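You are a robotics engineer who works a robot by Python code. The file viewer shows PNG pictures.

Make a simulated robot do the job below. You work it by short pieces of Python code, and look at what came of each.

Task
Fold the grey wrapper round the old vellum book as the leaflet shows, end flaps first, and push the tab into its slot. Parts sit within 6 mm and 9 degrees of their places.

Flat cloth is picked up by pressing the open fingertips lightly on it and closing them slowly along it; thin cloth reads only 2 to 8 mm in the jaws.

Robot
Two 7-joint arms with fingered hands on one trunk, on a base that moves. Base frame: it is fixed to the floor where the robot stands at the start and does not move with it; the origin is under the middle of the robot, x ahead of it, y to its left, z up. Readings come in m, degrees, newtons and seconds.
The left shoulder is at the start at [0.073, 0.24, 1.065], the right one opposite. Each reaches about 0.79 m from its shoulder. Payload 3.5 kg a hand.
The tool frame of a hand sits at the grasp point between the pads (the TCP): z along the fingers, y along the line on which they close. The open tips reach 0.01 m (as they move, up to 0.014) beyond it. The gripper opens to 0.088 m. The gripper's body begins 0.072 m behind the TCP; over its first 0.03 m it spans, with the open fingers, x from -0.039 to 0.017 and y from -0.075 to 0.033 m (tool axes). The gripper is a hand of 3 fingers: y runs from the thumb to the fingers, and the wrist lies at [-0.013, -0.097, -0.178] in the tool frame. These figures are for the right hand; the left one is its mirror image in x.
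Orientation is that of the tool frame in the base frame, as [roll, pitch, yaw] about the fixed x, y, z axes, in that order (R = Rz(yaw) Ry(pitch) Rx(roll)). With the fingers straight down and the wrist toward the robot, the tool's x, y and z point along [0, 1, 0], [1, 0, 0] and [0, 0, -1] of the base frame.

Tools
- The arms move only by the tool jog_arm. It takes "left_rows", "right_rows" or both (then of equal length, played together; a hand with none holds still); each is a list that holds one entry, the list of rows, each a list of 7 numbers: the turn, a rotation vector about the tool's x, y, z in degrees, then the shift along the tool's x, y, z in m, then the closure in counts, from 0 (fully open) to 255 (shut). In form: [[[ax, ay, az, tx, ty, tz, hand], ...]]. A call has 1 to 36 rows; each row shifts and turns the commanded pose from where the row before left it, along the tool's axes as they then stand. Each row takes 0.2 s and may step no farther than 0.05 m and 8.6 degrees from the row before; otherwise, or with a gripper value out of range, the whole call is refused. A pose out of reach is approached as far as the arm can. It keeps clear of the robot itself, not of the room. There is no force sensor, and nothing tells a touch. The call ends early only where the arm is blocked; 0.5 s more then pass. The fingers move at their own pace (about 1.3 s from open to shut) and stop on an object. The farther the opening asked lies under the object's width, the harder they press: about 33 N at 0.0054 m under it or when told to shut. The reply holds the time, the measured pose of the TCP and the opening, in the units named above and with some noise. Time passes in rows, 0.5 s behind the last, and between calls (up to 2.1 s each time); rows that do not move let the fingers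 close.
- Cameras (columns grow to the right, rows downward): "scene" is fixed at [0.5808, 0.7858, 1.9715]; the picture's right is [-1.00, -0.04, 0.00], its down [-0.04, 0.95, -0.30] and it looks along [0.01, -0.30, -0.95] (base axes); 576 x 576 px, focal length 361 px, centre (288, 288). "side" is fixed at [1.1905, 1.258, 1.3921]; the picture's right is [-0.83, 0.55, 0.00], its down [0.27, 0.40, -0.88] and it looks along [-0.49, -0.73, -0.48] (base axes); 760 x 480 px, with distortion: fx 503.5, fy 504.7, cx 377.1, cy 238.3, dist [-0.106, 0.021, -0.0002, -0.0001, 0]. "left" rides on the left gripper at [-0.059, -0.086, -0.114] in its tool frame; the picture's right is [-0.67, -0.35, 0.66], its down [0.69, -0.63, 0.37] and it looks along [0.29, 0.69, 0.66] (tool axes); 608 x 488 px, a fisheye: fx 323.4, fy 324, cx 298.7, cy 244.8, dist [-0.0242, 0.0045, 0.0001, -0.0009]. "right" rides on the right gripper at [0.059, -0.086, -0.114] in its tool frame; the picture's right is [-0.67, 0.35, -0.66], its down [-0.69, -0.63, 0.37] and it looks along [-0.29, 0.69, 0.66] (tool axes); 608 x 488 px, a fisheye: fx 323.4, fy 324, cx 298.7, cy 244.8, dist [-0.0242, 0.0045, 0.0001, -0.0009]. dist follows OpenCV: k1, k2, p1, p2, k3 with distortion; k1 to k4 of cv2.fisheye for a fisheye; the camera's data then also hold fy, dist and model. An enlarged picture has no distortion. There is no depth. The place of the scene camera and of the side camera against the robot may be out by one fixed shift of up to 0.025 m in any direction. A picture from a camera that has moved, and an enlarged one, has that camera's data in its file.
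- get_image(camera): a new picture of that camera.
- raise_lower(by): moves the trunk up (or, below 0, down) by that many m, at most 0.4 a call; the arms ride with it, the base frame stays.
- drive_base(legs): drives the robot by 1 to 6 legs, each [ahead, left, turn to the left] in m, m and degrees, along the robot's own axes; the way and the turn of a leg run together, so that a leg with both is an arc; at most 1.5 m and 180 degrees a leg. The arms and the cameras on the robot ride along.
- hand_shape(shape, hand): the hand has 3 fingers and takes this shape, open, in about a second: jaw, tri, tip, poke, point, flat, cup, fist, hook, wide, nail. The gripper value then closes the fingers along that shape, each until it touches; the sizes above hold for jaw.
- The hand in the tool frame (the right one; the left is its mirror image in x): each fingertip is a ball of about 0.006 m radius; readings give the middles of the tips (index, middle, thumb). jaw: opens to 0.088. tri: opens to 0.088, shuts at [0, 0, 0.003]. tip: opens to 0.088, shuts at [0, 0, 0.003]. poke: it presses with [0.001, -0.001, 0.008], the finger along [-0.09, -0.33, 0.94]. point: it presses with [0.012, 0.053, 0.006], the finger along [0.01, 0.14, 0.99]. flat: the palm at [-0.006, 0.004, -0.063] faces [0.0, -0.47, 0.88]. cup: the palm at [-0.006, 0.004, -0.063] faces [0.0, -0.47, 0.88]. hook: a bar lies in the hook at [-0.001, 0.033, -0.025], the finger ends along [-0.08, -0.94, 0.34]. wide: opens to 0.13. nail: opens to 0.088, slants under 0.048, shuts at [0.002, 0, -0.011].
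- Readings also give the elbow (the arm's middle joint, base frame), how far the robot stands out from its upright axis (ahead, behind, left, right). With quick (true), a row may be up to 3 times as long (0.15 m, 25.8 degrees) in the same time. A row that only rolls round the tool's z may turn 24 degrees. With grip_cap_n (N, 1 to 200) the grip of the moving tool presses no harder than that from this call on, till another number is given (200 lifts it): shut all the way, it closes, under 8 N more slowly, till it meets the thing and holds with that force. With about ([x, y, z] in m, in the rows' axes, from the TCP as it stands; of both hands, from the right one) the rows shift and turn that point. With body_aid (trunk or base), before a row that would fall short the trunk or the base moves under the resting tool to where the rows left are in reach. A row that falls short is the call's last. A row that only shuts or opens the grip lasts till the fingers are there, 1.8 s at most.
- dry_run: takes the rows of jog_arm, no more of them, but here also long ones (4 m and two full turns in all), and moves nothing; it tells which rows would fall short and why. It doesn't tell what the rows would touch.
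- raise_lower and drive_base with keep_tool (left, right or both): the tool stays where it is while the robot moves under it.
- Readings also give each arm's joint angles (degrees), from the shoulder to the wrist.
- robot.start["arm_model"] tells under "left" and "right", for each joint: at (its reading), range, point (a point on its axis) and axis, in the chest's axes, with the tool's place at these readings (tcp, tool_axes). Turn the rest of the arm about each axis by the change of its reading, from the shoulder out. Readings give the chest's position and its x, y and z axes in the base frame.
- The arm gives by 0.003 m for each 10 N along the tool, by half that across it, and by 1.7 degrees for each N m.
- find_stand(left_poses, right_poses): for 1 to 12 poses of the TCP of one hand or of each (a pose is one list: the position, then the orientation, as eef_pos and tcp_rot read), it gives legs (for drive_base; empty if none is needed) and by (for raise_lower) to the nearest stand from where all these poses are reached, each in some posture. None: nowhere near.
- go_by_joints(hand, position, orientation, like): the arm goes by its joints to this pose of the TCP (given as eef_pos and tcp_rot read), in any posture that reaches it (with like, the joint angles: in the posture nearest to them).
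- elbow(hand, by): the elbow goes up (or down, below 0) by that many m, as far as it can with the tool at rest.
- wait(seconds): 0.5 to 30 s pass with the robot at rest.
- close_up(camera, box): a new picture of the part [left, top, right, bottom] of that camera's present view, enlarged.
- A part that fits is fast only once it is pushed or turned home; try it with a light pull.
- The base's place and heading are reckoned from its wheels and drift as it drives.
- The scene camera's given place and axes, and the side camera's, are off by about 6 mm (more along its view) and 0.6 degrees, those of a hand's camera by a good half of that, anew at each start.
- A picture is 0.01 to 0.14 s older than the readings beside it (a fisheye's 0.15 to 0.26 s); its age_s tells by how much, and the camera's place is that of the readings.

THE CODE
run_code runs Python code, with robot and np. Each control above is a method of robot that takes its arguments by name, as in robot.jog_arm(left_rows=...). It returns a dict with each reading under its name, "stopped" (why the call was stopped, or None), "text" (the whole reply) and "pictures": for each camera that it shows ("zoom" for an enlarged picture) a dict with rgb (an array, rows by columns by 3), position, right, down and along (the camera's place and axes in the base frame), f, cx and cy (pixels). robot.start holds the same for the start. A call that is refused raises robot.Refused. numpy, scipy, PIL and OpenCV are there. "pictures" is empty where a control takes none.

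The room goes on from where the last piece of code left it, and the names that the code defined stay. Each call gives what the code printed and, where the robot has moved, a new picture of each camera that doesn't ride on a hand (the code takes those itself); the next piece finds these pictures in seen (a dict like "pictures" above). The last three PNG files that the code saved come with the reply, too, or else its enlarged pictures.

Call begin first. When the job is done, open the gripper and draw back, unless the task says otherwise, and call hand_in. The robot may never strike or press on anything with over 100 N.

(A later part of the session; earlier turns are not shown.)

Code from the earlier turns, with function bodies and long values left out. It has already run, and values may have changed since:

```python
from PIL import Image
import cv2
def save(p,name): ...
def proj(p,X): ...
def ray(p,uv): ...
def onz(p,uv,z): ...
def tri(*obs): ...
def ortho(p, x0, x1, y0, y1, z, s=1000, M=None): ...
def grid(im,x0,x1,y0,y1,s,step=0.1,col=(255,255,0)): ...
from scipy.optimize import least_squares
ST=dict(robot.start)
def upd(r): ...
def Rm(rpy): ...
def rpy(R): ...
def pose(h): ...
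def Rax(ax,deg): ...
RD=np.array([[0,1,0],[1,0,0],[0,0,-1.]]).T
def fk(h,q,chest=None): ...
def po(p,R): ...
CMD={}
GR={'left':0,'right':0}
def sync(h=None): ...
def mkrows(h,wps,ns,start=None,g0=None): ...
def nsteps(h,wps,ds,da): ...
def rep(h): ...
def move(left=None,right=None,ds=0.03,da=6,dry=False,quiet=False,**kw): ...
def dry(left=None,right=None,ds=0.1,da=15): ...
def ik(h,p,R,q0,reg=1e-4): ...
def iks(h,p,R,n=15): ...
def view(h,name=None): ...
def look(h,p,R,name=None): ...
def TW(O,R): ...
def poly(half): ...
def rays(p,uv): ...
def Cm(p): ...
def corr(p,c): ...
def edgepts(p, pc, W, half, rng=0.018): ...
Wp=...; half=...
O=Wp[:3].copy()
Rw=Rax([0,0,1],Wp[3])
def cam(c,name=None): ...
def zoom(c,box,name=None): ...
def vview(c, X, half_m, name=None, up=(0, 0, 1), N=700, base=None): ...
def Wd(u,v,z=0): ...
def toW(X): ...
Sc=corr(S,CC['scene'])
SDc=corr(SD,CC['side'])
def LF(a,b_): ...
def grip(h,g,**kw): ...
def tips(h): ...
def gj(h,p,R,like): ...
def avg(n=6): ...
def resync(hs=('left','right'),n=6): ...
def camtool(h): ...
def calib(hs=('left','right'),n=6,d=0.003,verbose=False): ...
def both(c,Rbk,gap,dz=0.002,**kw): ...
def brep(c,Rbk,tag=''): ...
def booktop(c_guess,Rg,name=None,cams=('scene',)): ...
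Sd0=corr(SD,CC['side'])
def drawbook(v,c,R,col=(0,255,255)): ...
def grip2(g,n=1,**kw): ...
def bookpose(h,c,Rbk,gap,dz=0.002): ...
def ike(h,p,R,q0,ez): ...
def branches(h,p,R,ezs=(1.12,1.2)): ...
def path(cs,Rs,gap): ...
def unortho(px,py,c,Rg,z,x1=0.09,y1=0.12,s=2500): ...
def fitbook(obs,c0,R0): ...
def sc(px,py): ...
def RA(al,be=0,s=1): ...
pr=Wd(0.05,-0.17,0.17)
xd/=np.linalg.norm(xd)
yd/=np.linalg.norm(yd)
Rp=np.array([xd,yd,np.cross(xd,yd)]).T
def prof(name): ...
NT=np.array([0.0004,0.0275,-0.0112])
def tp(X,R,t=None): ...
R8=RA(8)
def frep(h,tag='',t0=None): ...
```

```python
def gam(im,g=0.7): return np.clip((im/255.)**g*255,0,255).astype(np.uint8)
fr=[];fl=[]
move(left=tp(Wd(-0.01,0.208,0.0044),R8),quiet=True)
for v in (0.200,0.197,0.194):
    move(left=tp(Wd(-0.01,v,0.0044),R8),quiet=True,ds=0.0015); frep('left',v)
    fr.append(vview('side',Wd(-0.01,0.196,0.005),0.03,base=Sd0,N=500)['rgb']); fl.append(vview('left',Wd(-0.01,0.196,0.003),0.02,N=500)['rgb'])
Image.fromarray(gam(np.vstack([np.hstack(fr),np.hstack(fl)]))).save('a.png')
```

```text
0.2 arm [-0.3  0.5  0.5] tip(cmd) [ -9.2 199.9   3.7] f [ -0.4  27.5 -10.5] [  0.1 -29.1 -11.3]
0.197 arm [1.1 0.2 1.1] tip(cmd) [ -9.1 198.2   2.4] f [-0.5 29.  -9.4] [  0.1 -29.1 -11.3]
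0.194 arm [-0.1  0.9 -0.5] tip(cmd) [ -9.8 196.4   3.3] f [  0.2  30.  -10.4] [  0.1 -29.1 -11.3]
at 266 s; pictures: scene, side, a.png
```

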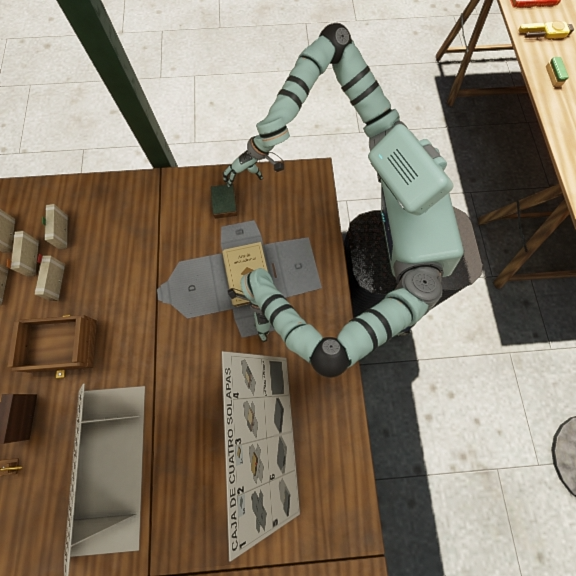

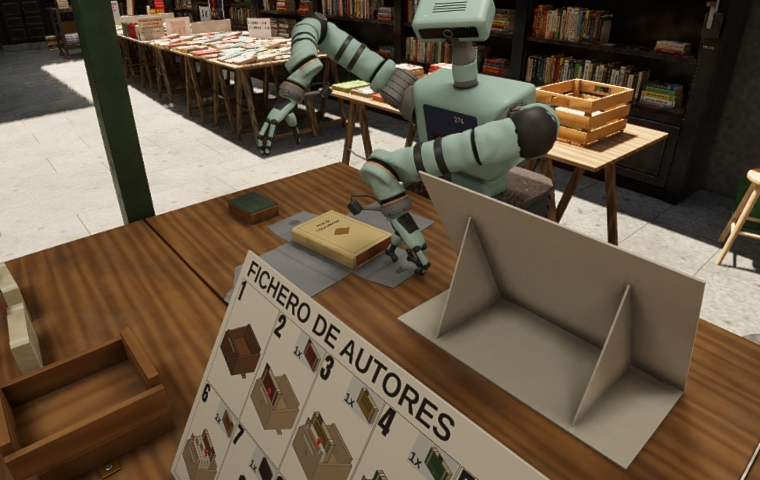

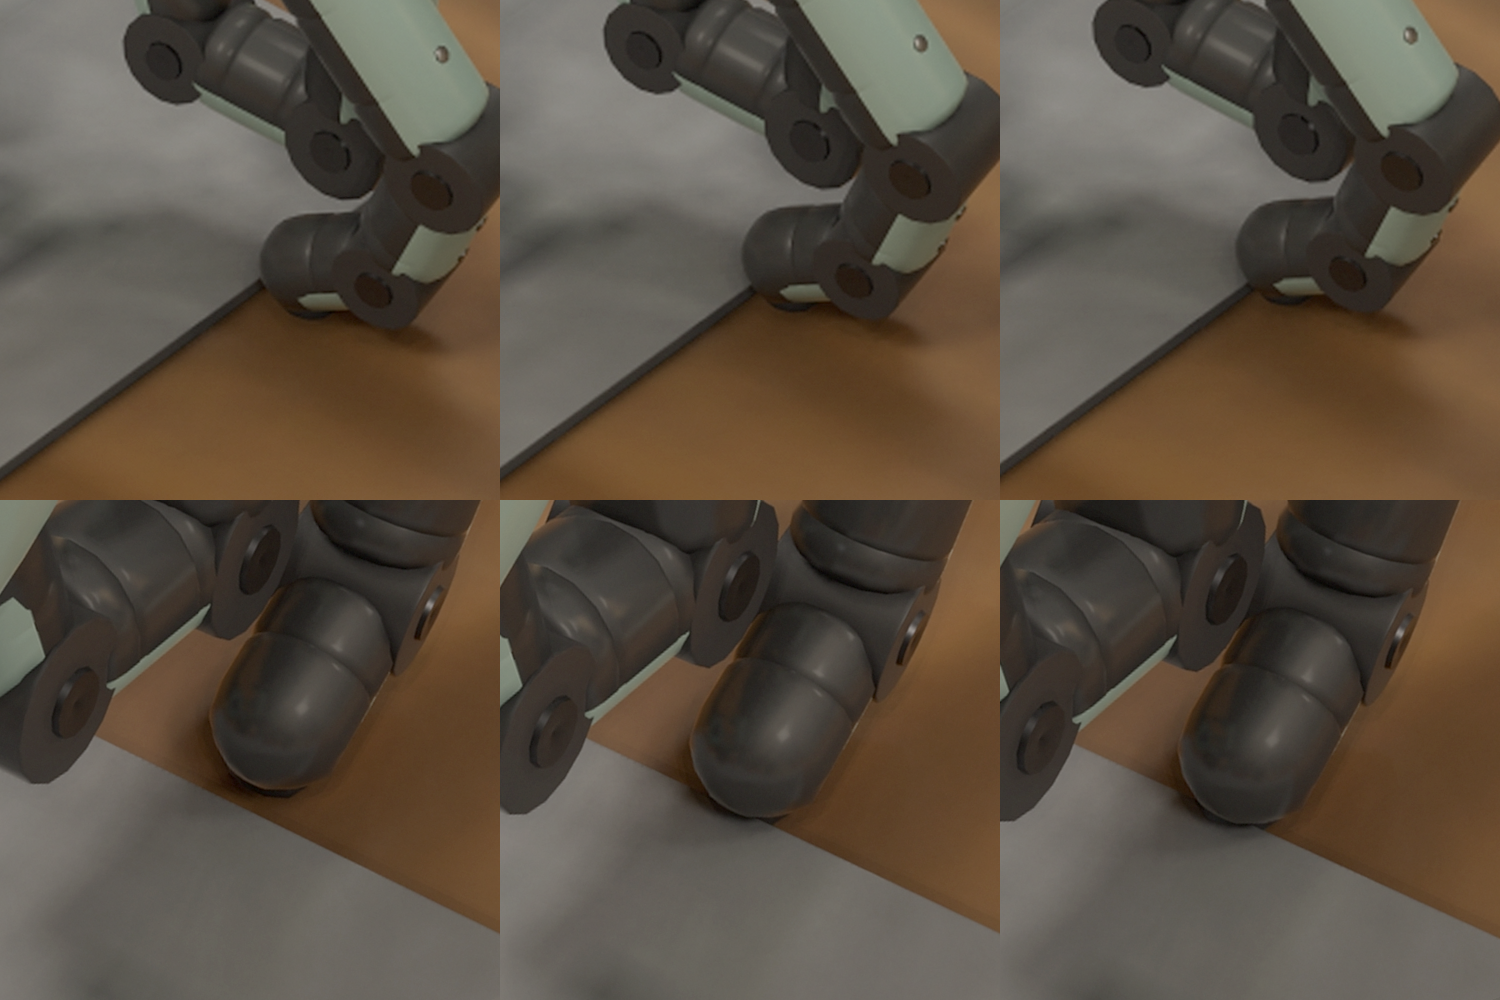

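```python
fr=[];fl=[]
for v,z in ((0.1925,0.007),(0.1915,0.012),(0.190,0.018)):
    move(left=tp(Wd(-0.01,v,z),R8),quiet=True,ds=0.0015); frep('left',v)
    fr.append(vview('side',Wd(-0.01,0.19,0.008),0.04,base=Sd0,N=500)['rgb']); fl.append(vview('left',Wd(-0.01,0.196,0.008),0.025,N=500)['rgb'])
Image.fromarray(gam(np.vstack([np.hstack(fr),np.hstack(fl)]))).save('a.png')
vview('side',Wd(0,0.1,0.01),0.16,'b.png',base=Sd0);
```

```text
0.1925 arm [-0.1  0.4 -1.7] tip(cmd) [ -9.4 192.2   6.2] f [ -0.2  27.3 -10.4] [  0.1 -29.1 -11.3]
0.1915 arm [-0.5  0.   0.3] tip(cmd) [ -9.  192.3  10.5] f [-0.6 28.5 -9.8] [  0.1 -29.1 -11.3]
0.19 arm [ 0.2 -0.8  0.3] tip(cmd) [ -9.  190.8  16.5] f [-0.6 28.5 -9.8] [  0.1 -29.1 -11.3]
at 280 s; pictures: scene, side, a.png, b.png
```

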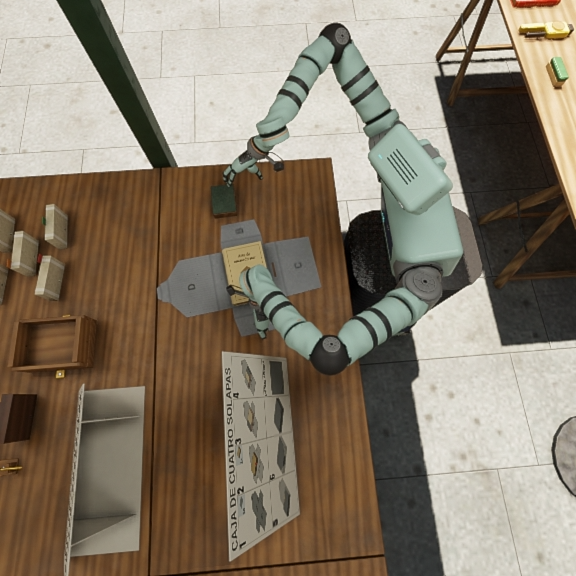

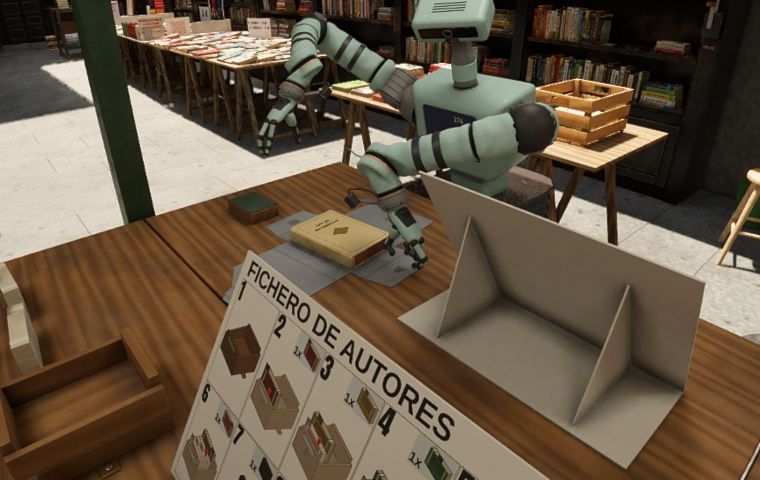

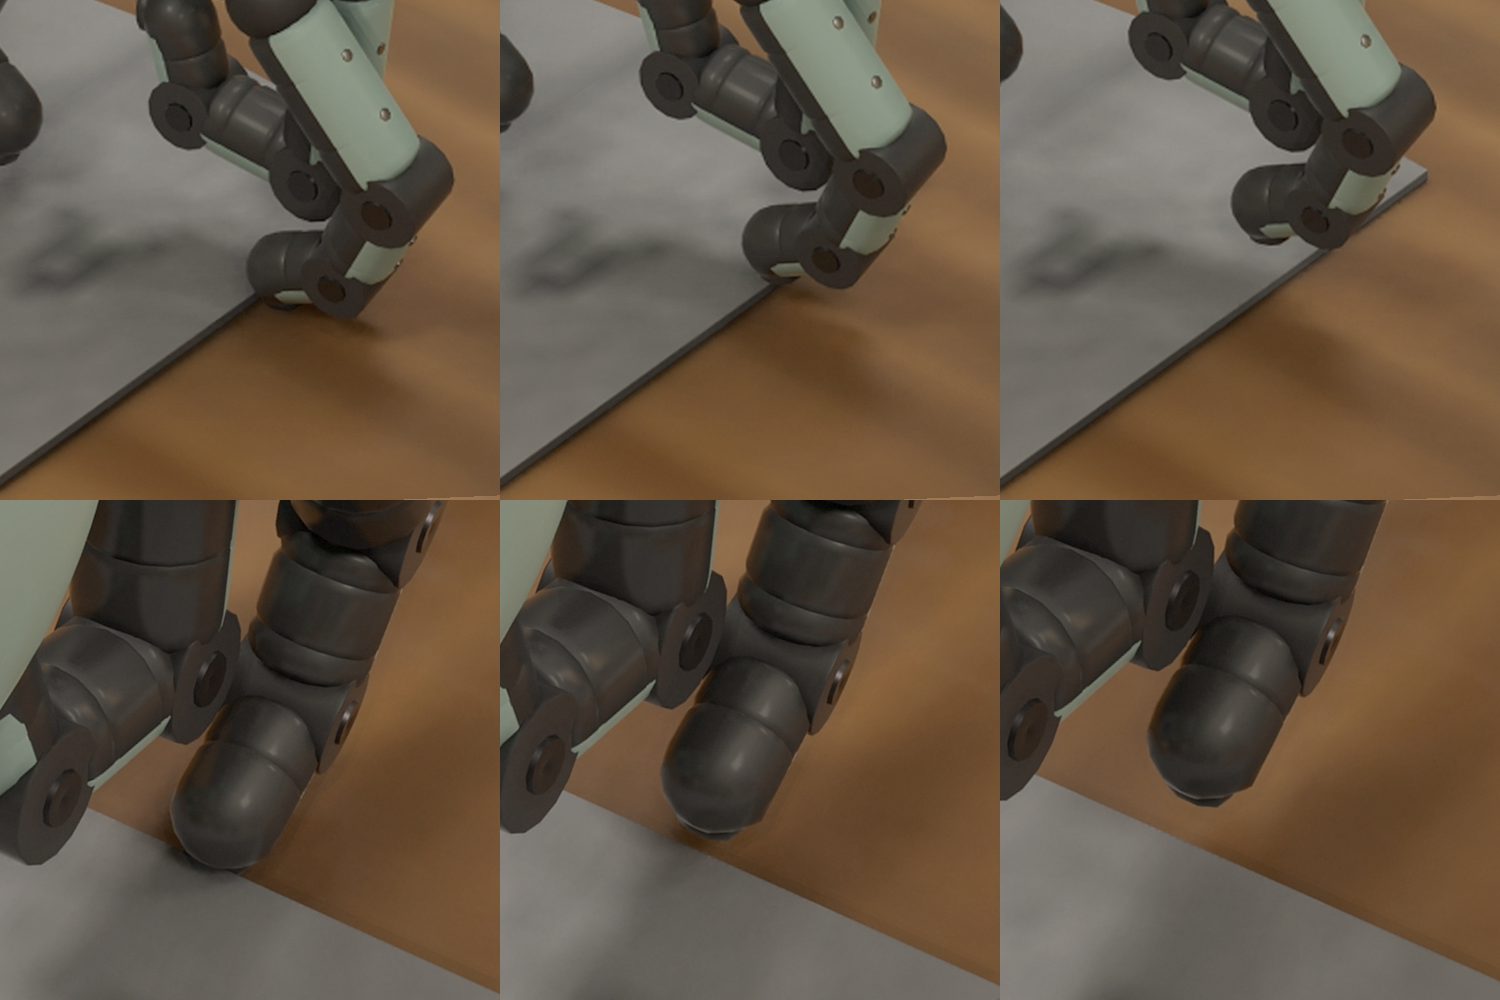

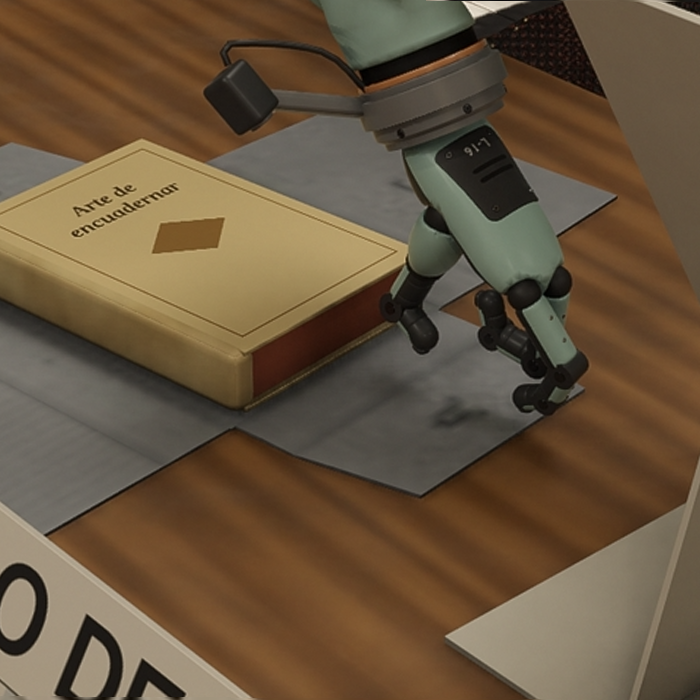

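```python
def locate(edges=None,cams=('scene','side'),rng=0.012,setit=True):
    global O,Rw,Wp
    ps=[]
    for c in cams:
        if c=='scene': uv=proj(Sc,Wd(0.03,0)); ps.append(zoom('scene',[uv[0]-95,uv[1]-95,uv[0]+95,uv[1]+95]))
        elif c=='side': uv=proj(SDc,Wd(0,0)); ps.append(zoom('side',[uv[0]-125,uv[1]-79,uv[0]+125,uv[1]+79]))
        else: ps.append(cam(c))
    W=Wp.copy(); P=poly(half)
    for rg in(rng,0.005):
        E=[edgepts(p,p,W,half,rg) for p in ps]
        if edges is not None: E=[e[np.isin(e[:,0],edges)] for e in E]
        Xs=[]
        for p,e in zip(ps,E):
            if len(e)==0: continue
            d=rays(p,e[:,1:])@Cm(p).T; Xs.append(np.c_[p['position']+d*((W[2]-p['position'][2])/d[:,2])[:,None],e[:,0]])
        Xs=np.vstack(Xs); i=Xs[:,3].astype(int); a=P[i]; b=P[(i+1)%len(P)]; t=(b-a)/np.linalg.norm(b-a,axis=1)[:,None]
        def f(x):
            U=((Xs[:,:3]-[x[0],x[1],0])@Rax([0,0,1],x[2]))[:,:2]; return ((U-a)[:,1]*t[:,0]-(U-a)[:,0]*t[:,1])/0.0005
        s=least_squares(f,[W[0],W[1],W[3]],loss='soft_l1',x_scale=[.001,.001,.1]); W=np.array([s.x[0],s.x[1],W[2],s.x[2]])
    print('wrapper',W.round(4),'shift',(toW(W[:3])*1000).round(1),round(W[3]-Wp[3],2),'n',len(i),'med',round(float(np.median(abs(s.fun)))*0.5,2))
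    if setit: Wp=W; O=W[:3].copy(); Rw=Rax([0,0,1],W[3])
locate()
Bt=Wd(0.004,0,0.016)
upd(robot.hand_shape(shape='poke',hand='right')); GR['right']=0; upd(robot.wait(seconds=1)); print(ST['right_fingertips'])
PK=np.array(ST['right_fingertips'][0])
Rpk=Rw@Rax([1,0,0],15)@Rax([0,1,0],-10)@RD
print(Rw.T@Rpk@[-0.09,-0.33,0.94])
branches('right',Wd(0,-0.125,0.0),Rpk)
move(right=tp(Wd(-0.01,-0.125,0.03),Rpk,PK))
vview('side',Wd(0,-0.12,0.05),0.12,'a.png',base=Sd0); booktop(Bt,Rw,'b.png',('scene','right'))
```

```text
wrapper [ 0.7114  0.402   0.8617 14.932 ] shift [ 0.3 -4.9  0. ] 0.05 n 255 med 0.15
[[0.0025, -0.001, 0.0022], [-0.008, -0.0029, -0.039], [0.0054, -0.0034, -0.0334]]
[-0.16175727  0.1674918  -0.9728212 ]
   [105, 56, -97, 112, 53, -58, 121] e0 m32 el[0.58, -0.06, 1.12] | [105, 56, -97, 112, -158, 58, -90] e0 m6 el[0.58, -0.06, 1.12]
   [126, 49, -124, 112, 43, -44, 142] e0 m23 el[0.57, -0.01, 1.2] | [126, 49, -124, 112, -160, 44, -61] e0 m4 el[0.57, -0.01, 1.2]
right pos [0.7388 0.2752 0.8935] err mm [ 3.4 -0.7  0.2] rot err [-0.1 -0.4 -0. ] open 0.0001 q [117.6, 57.5, -108.1, 115.9, -153.4, 53.1, -81.8] elb [0.5641, -0.0557, 1.1782]
at 288 s; pictures: scene, side, a.png, b.png
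```

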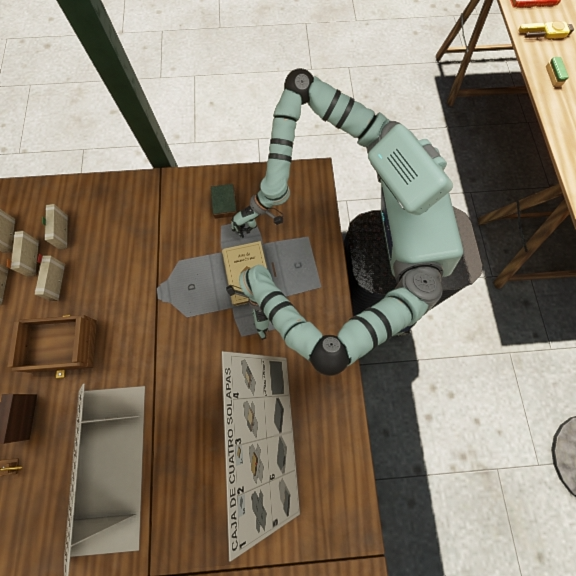

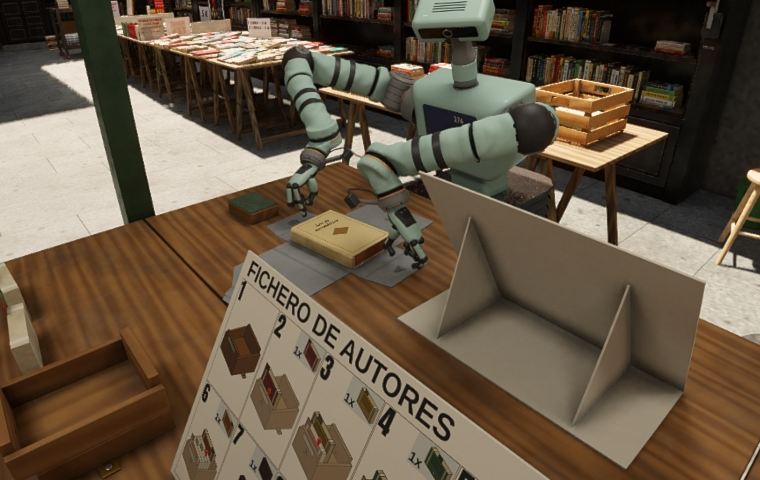

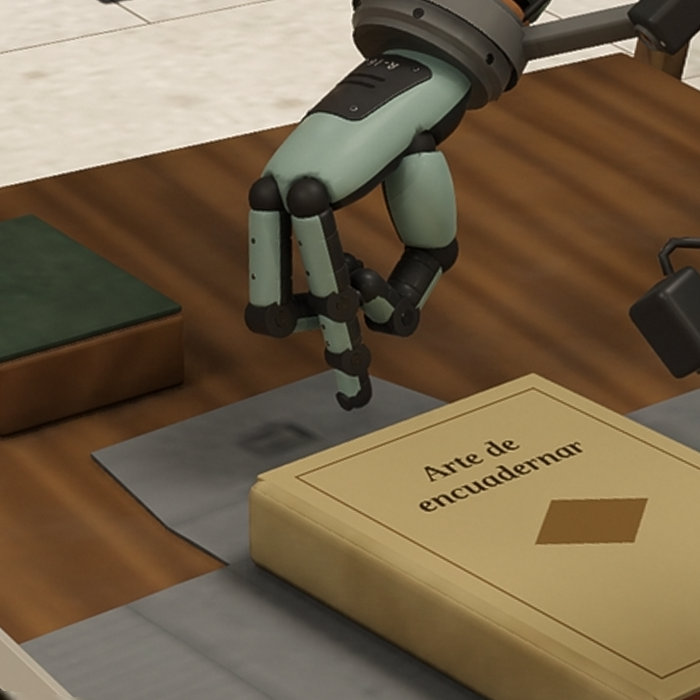

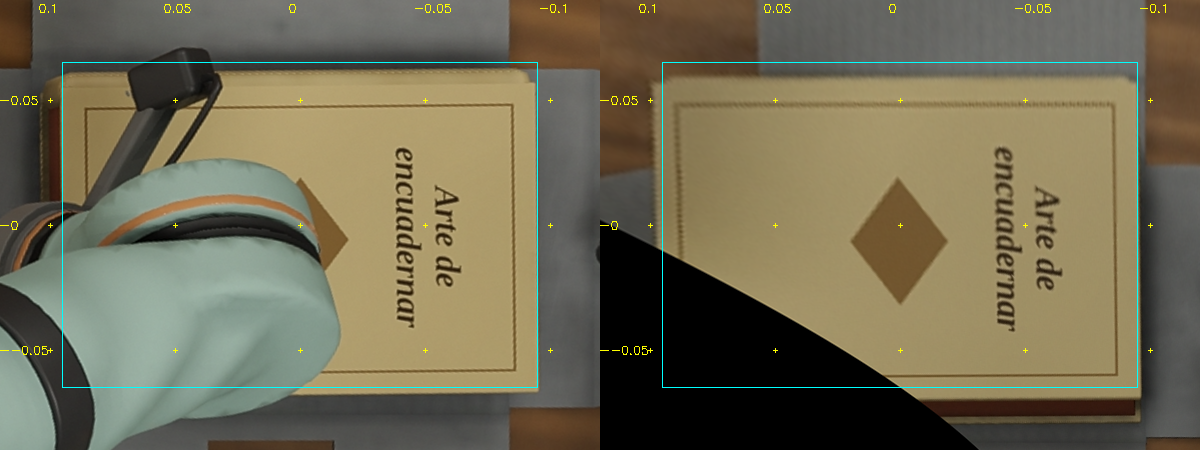

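```python
move(right=tp(Wd(-0.01,-0.125,0.009),Rpk,PK),ds=0.008)
for z in (0.005,0.002,0.0):
    move(right=tp(Wd(-0.01,-0.125,z),Rpk,PK),ds=0.002,quiet=True); frep('right',z)
R5=RA(5)
move(left=[tp(Wd(-0.01,0.206,0.016),R5),tp(Wd(-0.01,0.206,0.007),R5)],ds=0.006)
move(left=tp(Wd(-0.01,0.204,0.0035),R5),ds=0.0015,quiet=True); frep('left')
fr=[];fl=[]
for v in (0.196,0.193,0.190):
    move(left=tp(Wd(-0.01,v,0.0035),R5),quiet=True,ds=0.0015); frep('left',v); frep('right')
    fr.append(vview('side',Wd(-0.01,0.185,0.005),0.05,base=Sd0,N=500)['rgb']); fl.append(vview('left',Wd(-0.01,0.196,0.003),0.02,N=500)['rgb'])
Image.fromarray(gam(np.vstack([np.hstack(fr),np.hstack(fl)]))).save('a.png')
```

```text
right pos [0.737  0.2738 0.8717] err mm [ 1.6 -2.1 -0.6] rot err [-0.1 -0.4 -0. ] open 0.0001 q [114.4, 56.7, -108.1, 115.6, -157.9, 53.5, -79.7] elb [0.5679, -0.0548, 1.1608]
0.005 arm [ 1.6 -1.1  2.7] tip(cmd) [  -8.2 -125.5    4.6] f [1.9 0.7 2.8] [  5.4  -3.4 -33.4]
0.002 arm [-0.1 -1.3  2.9] tip(cmd) [  -8.2 -125.5    1.6] f [1.9 0.7 2.8] [  5.4  -3.4 -33.4]
0.0 arm [ 0.3 -1.5  4.8] tip(cmd) [ -10.5 -126.3    0.5] f [ 1.4 -1.3  1.3] [  5.4  -3.4 -33.4]
left pos [0.6575 0.5701 0.861 ] err mm [ 1.1 -1.1  1.1] rot err [-0.3  0.  -0. ] open 0.0442 q [110.1, 58.5, -101.0, 99.3, 132.0, -120.8, -160.0] elb [0.4759, 0.6808, 1.1466]
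 arm [0.2 0.  2.1] tip(cmd) [ -9.4 205.4   3.3] f [ -0.2  28.9 -11.1] [  0.1 -29.1 -11.3]
0.196 arm [ 0.4 -0.3  1.9] tip(cmd) [ -9.4 197.4   3.3] f [ -0.2  28.9 -11.1] [  0.1 -29.1 -11.3]
 arm [-2.3  0.1  5.9] tip(cmd) [  -6.5 -125.7   -0.4] f [1.7 2.4 3. ] [  5.4  -3.4 -33.4]
0.193 arm [-0.6 -0.1  3.4] tip(cmd) [ -9.6 195.9   1.9] f [ 0.  30.5 -9.9] [  0.1 -29.1 -11.3]
 arm [-2.5  0.3  5.9] tip(cmd) [  -6.7 -126.    -0.5] f [1.4 2.2 3. ] [  4.9  -1.4 -33.9]
0.19 arm [0.1 3.3 3.1] tip(cmd) [ -9.2 194.7   2. ] f [ -0.4  32.3 -10.1] [  0.1 -29.1 -11.3]
 arm [-2.3  0.5  6. ] tip(cmd) [  -5.6 -126.9   -0.2] f [0.6 3.4 2.7] [  4.9  -1.4 -33.9]
at 298 s; pictures: scene, side, a.png
```

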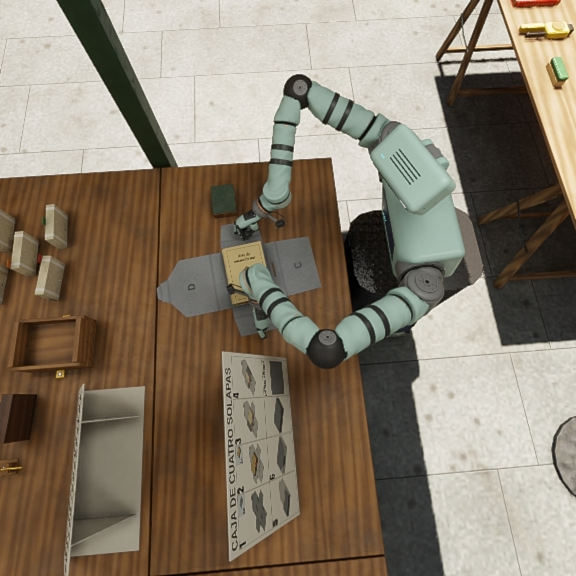

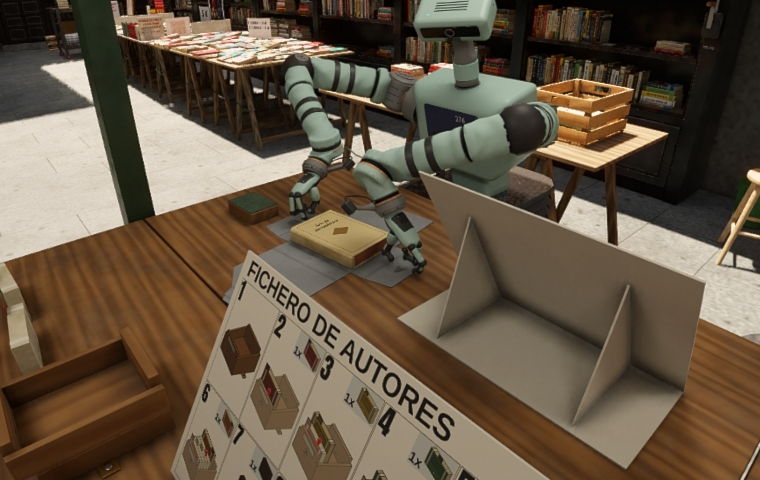

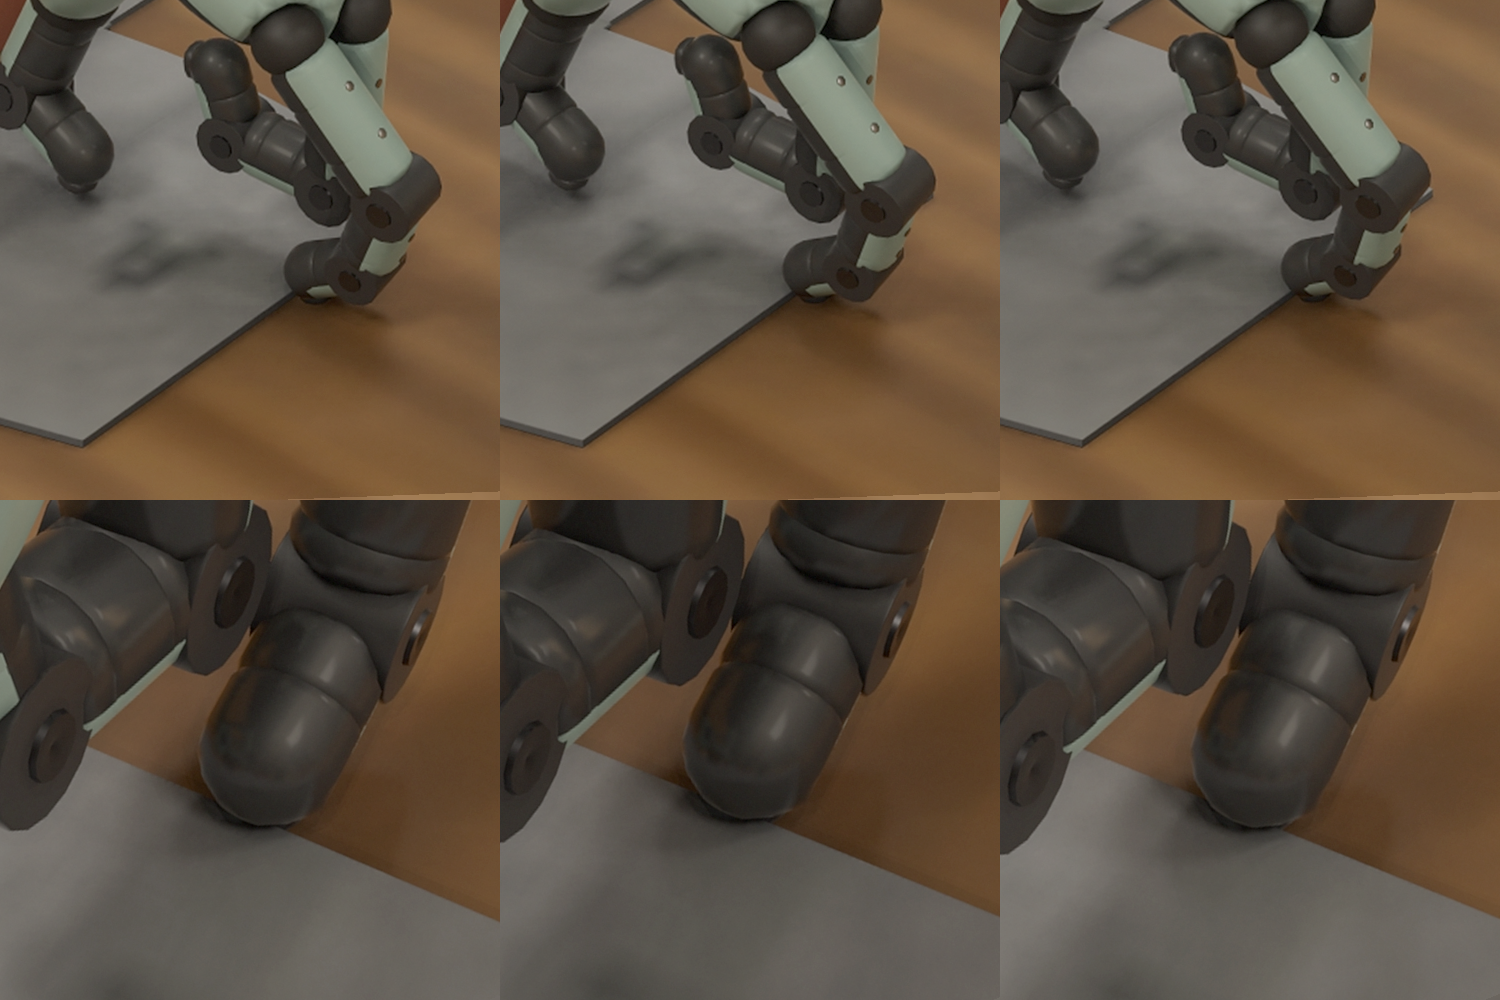

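```python
fr=[];fl=[]
for v,z in ((0.190,0.0065),(0.190,0.009),(0.1895,0.014)):
    move(left=tp(Wd(-0.01,v,z),R5),quiet=True,ds=0.001); frep('left',v); frep('right')
    fr.append(vview('side',Wd(-0.01,0.185,0.005),0.05,base=Sd0,N=500)['rgb']); fl.append(vview('left',Wd(-0.01,0.196,0.003),0.02,N=500)['rgb'])
Image.fromarray(gam(np.vstack([np.hstack(fr),np.hstack(fl)]))).save('a.png')
```

```text
0.19 arm [0.9 2.7 0.9] tip(cmd) [ -9.8 191.5   5.1] f [ 0.2 29.1 -9.9] [  0.1 -29.1 -11.3]
 arm [-1.4 -0.5  6.9] tip(cmd) [  -2.6 -126.5   -0.1] f [1.  6.3 3.2] [  4.9  -1.4 -33.9]
0.19 arm [ 0.8  3.3 -0.5] tip(cmd) [ -9.9 190.4   9.3] f [  0.3  27.9 -11.5] [  0.1 -29.1 -11.3]
 arm [ 0.1 -1.1  6. ] tip(cmd) [  -3.8 -126.5   -1.3] f [0.7 5.  4.1] [  4.9  -1.4 -33.9]
0.1895 arm [0.3 2.8 0.1] tip(cmd) [ -9.9 189.9  14.3] f [  0.3  27.9 -11.5] [  0.1 -29.1 -11.3]
 arm [ 1.5 -1.1  6.1] tip(cmd) [  -5.6 -126.4   -0.8] f [0.9 3.3 3.4] [  4.9  -1.4 -33.9]
at 301 s; pictures: scene, side, a.png
```

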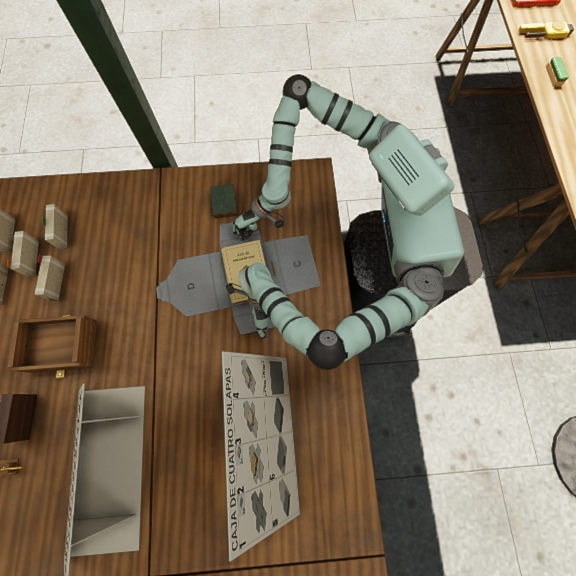

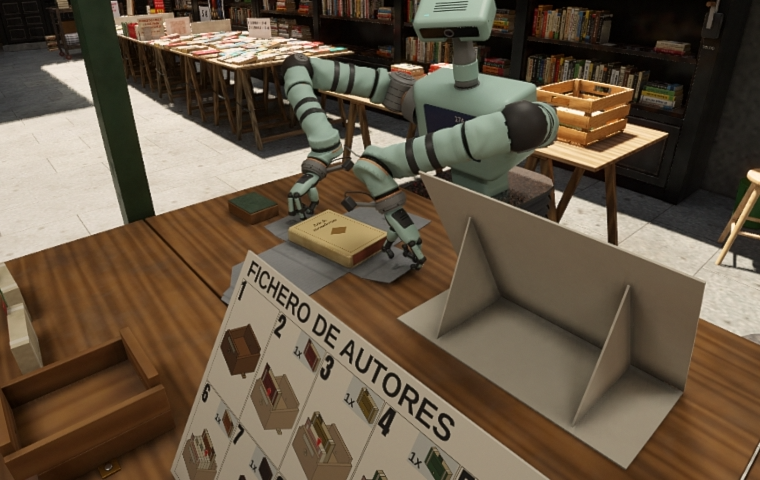

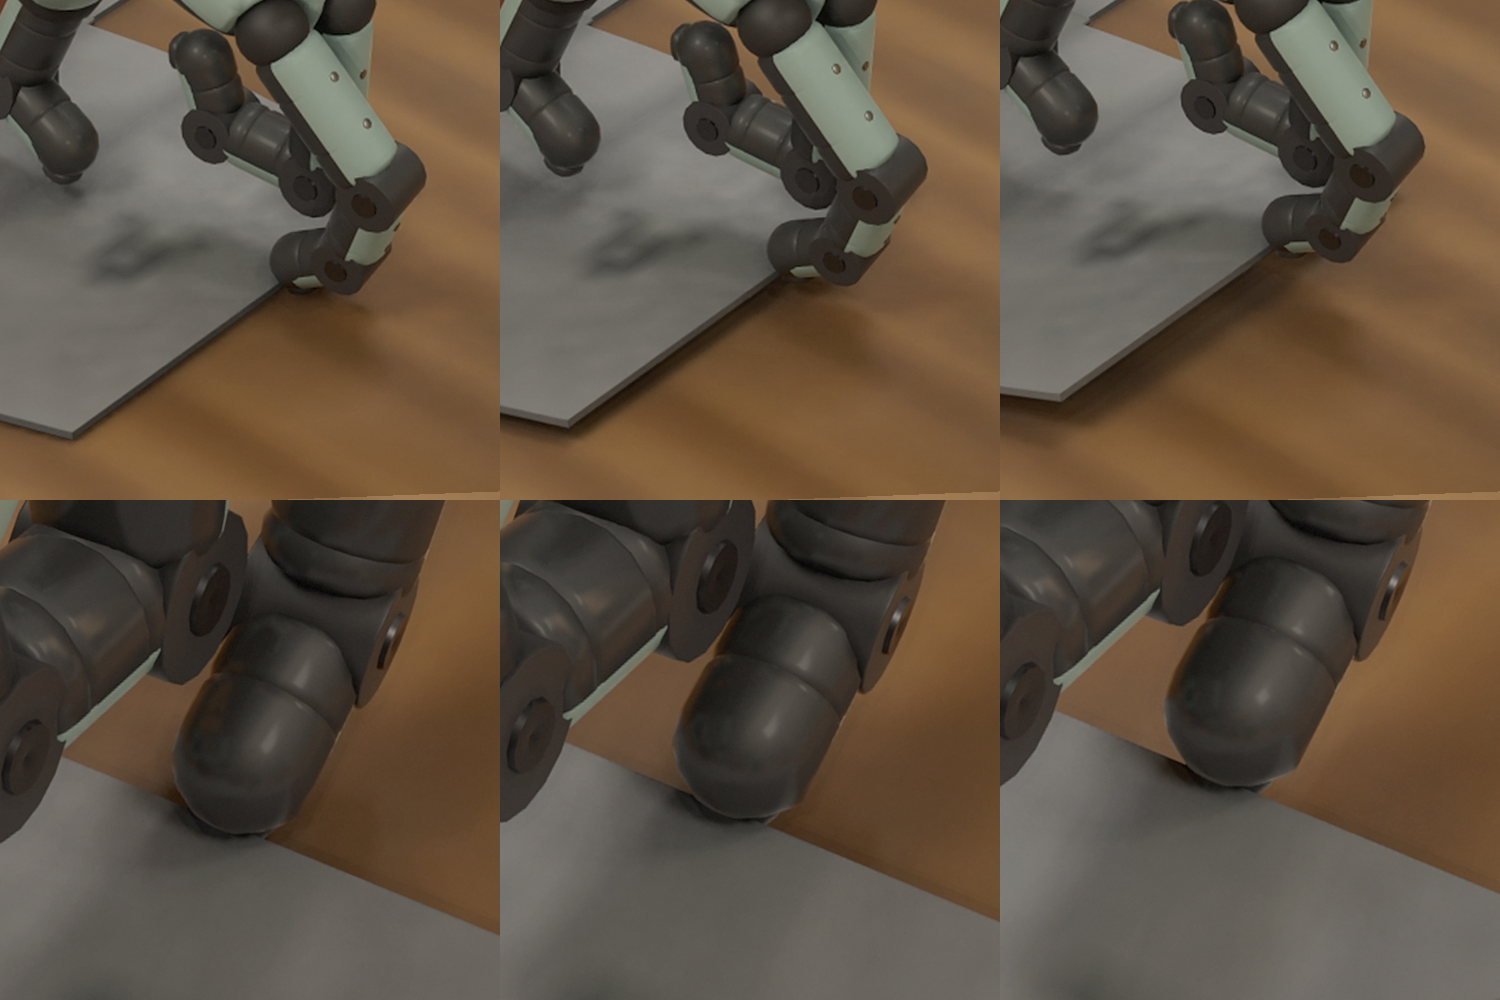

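```python
def arcA(th,r,v0=0.130,z0=0.0): return Wd(-0.01,v0+r*np.cos(np.radians(th))+0.002,z0+r*np.sin(np.radians(th))+0.0065)
fr=[]
for ths in ((10,13,16,19,22),(25,28,31,34,37),(40,43,46,49,52,55)):
    move(left=[tp(arcA(t,0.0592),R5) for t in ths],quiet=True,ds=0.004); frep('left',ths[-1])
    fr.append(vview('side',Wd(-0.01,0.15,0.025),0.08,base=Sd0,N=560)['rgb'])
Image.fromarray(gam(np.hstack(fr))).save('a.png'); cam('left','b.png');
```

```text
22 arm [1.  2.1 0.7] tip(cmd) [ -9.3 186.4  29.1] f [ -0.3  27.  -11.6] [  0.1 -29.1 -11.3]
37 arm [0.9 2.  1.1] tip(cmd) [ -9.3 178.8  42.6] f [ -0.3  27.  -11.6] [  0.1 -29.1 -11.3]
55 arm [ 0.1 -0.1  2.7] tip(cmd) [-10.  165.7  55.3] f [  0.4  27.2 -11.5] [  0.1 -29.1 -11.3]
at 306 s; pictures: scene, side, a.png, b.png
```

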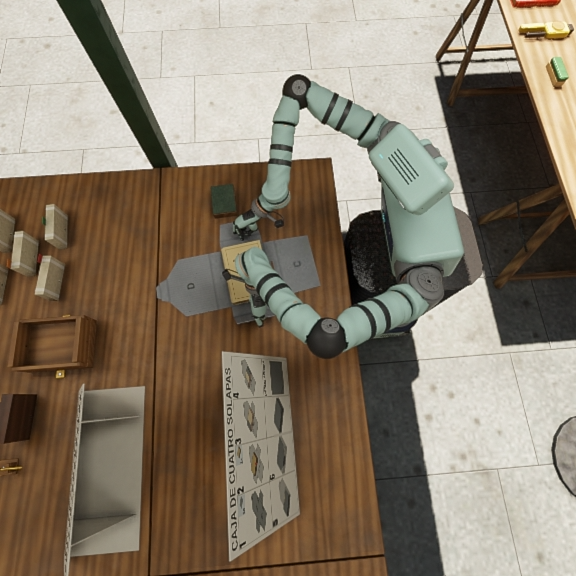

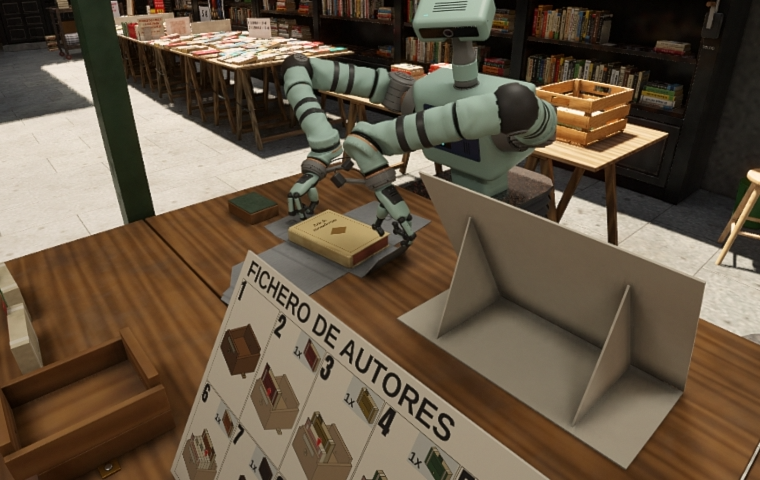

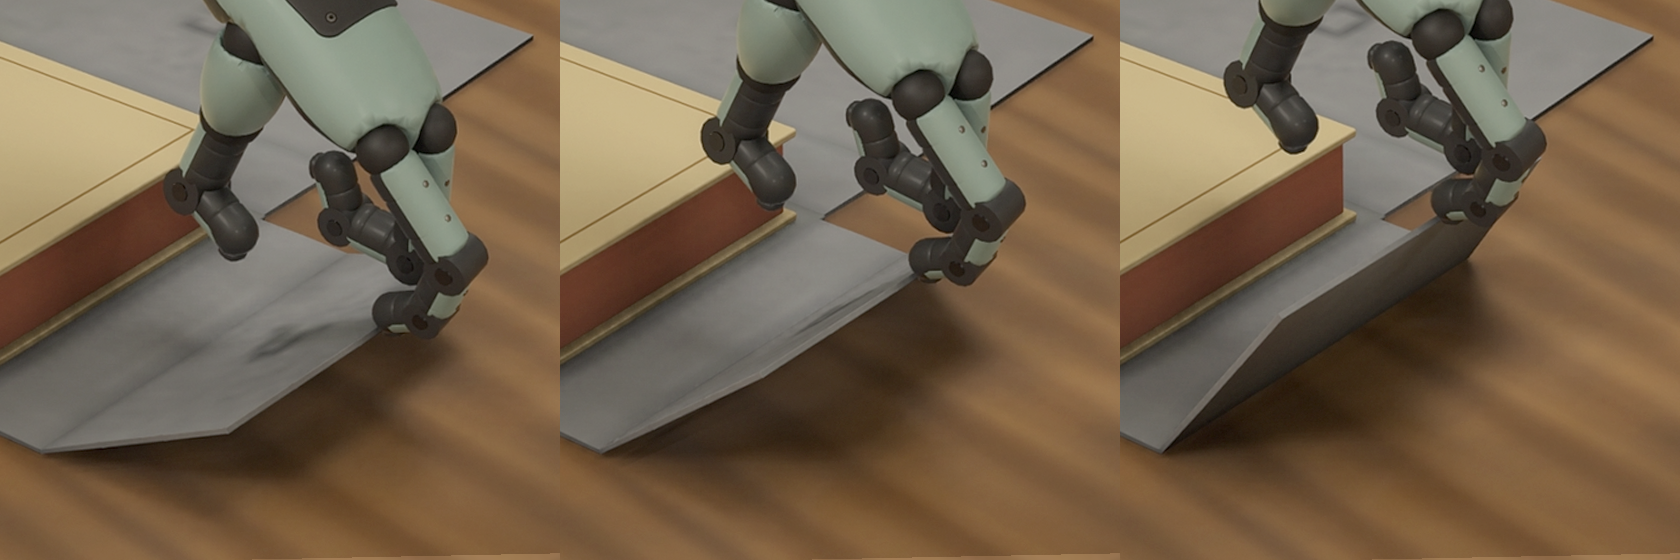

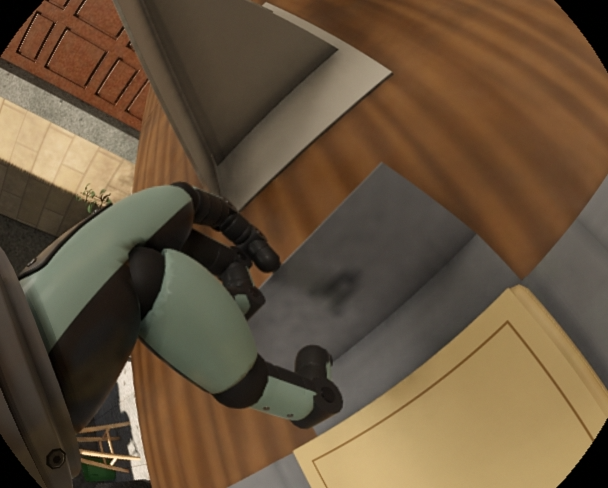

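```python
fr=[]
move(left=[tp(arcA(t,0.0597),R5) for t in (59,63,67,71,75,80)],quiet=True,ds=0.005); frep('left')
fr.append(vview('side',Wd(-0.01,0.14,0.03),0.08,base=Sd0,N=560)['rgb'])
X=arcA(80,0.0597)
move(left=tp(X+Rw@[0,0.007,-0.003],R5),quiet=True,ds=0.002); frep('left')
fr.append(vview('side',Wd(-0.01,0.14,0.03),0.08,base=Sd0,N=560)['rgb'])
move(left=tp(X+Rw@[0,0.016,-0.012],R5),quiet=True,ds=0.003); frep('left')
fr.append(vview('side',Wd(-0.01,0.14,0.03),0.08,base=Sd0,N=560)['rgb'])
Image.fromarray(gam(np.hstack(fr))).save('a.png'); cam('left','b.png');
```

```text
arm [-0.2 -0.9  1.2] tip(cmd) [ -9.1 141.5  64.7] f [ -0.5  26.7 -10.5] [  0.1 -29.1 -11.3]
 arm [0.5 1.  2.5] tip(cmd) [-10.  151.7  61.7] f [  0.4  29.9 -10.8] [  0.1 -29.1 -11.3]
 arm [1.7 1.2 5.2] tip(cmd) [-10.5 162.1  53.6] f [  0.9  31.2 -11.8] [  0.1 -29.1 -11.3]
at 311 s; pictures: scene, side, a.png, b.png
```

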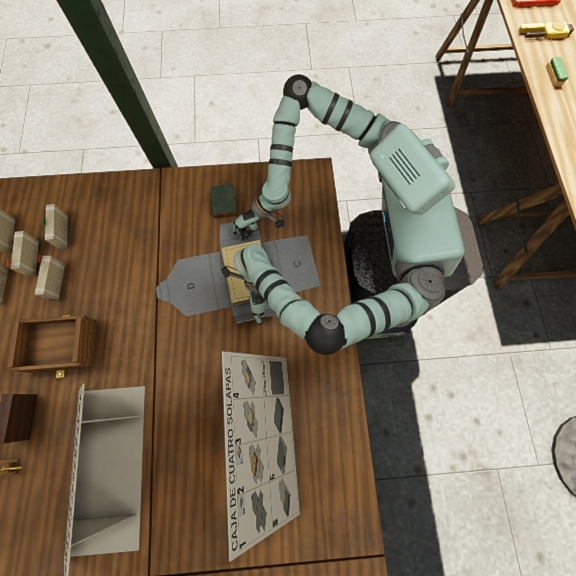

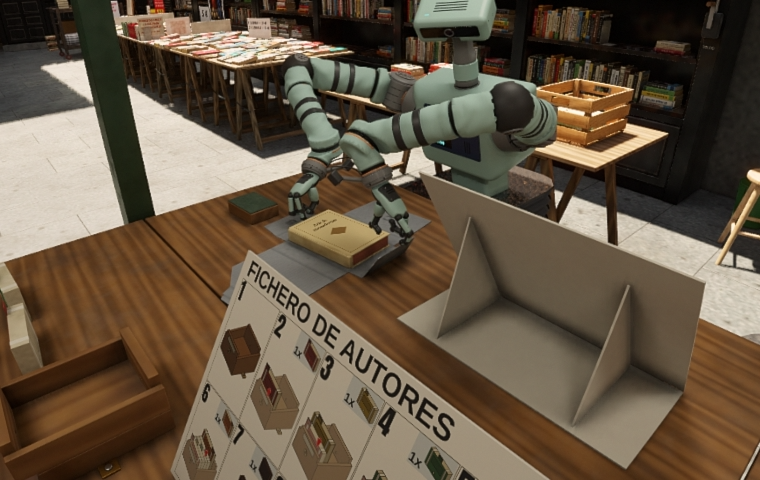

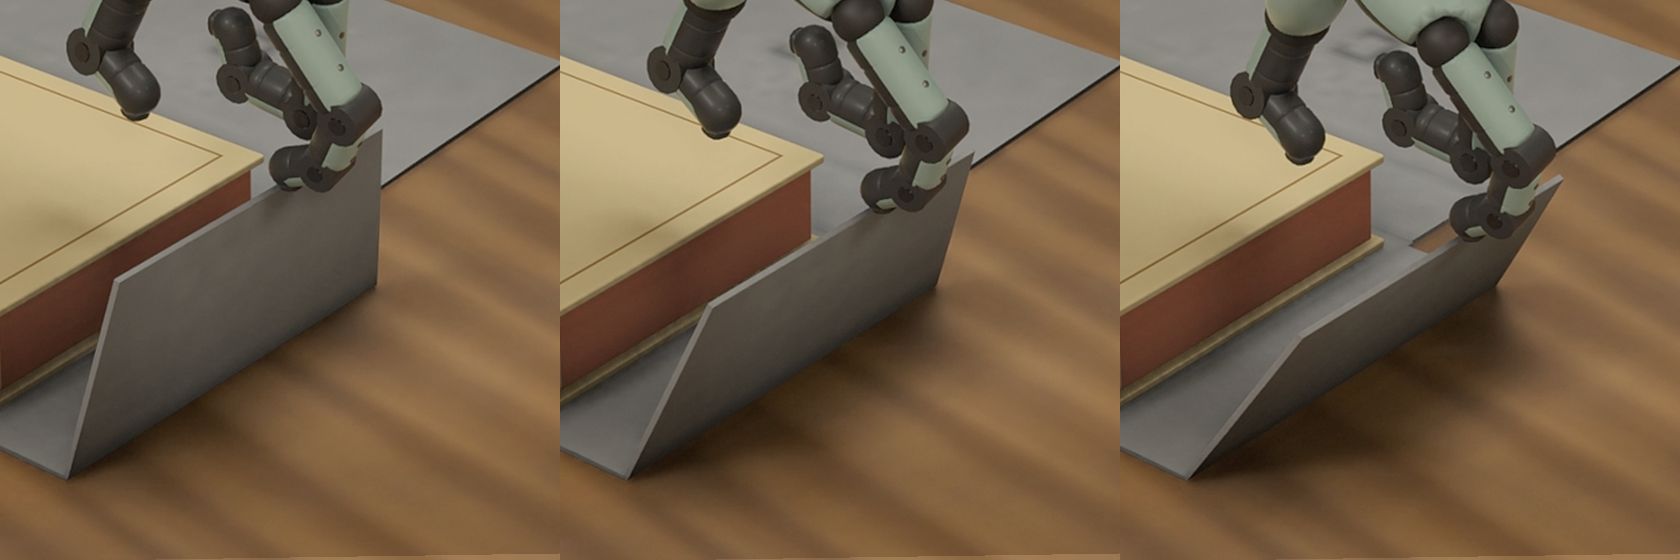

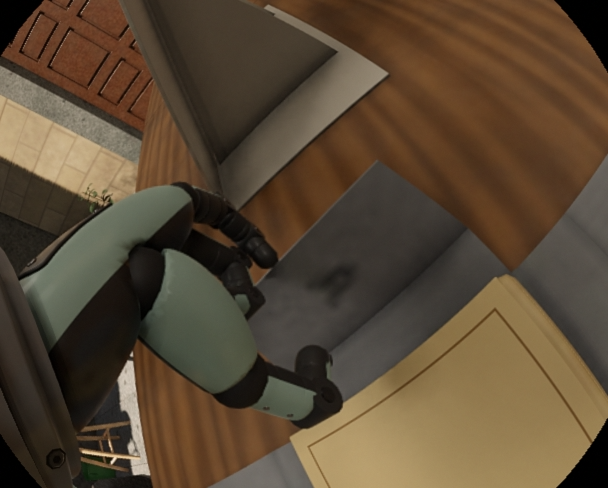

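```python
fr=[]
move(left=[tp(arcA(t,0.061),R5) for t in (63,68,74,80,86,92)],quiet=True,ds=0.006); frep('left')
fr.append(vview('side',Wd(-0.01,0.14,0.03),0.08,base=Sd0,N=560)['rgb'])
X=arcA(92,0.061)
move(left=tp(X+Rw@[0,0.0,0.012],R5),quiet=True,ds=0.003); frep('left')
fr.append(vview('side',Wd(-0.01,0.14,0.03),0.08,base=Sd0,N=560)['rgb'])
upd(robot.wait(seconds=2))
fr.append(vview('side',Wd(-0.01,0.14,0.03),0.08,base=Sd0,N=560)['rgb'])
Image.fromarray(gam(np.hstack(fr))).save('a.png'); cam('left','b.png');
```

```text
arm [ 0.7 -2.1  1.2] tip(cmd) [ -9.6 129.9  66.4] f [  0.   27.6 -10.1] [  0.1 -29.1 -11.3]
 arm [ 1.4 -1.2  0.7] tip(cmd) [ -9.6 129.9  78.4] f [  0.   27.6 -10.1] [  0.1 -29.1 -11.3]
at 317 s; pictures: scene, side, a.png, b.png
```

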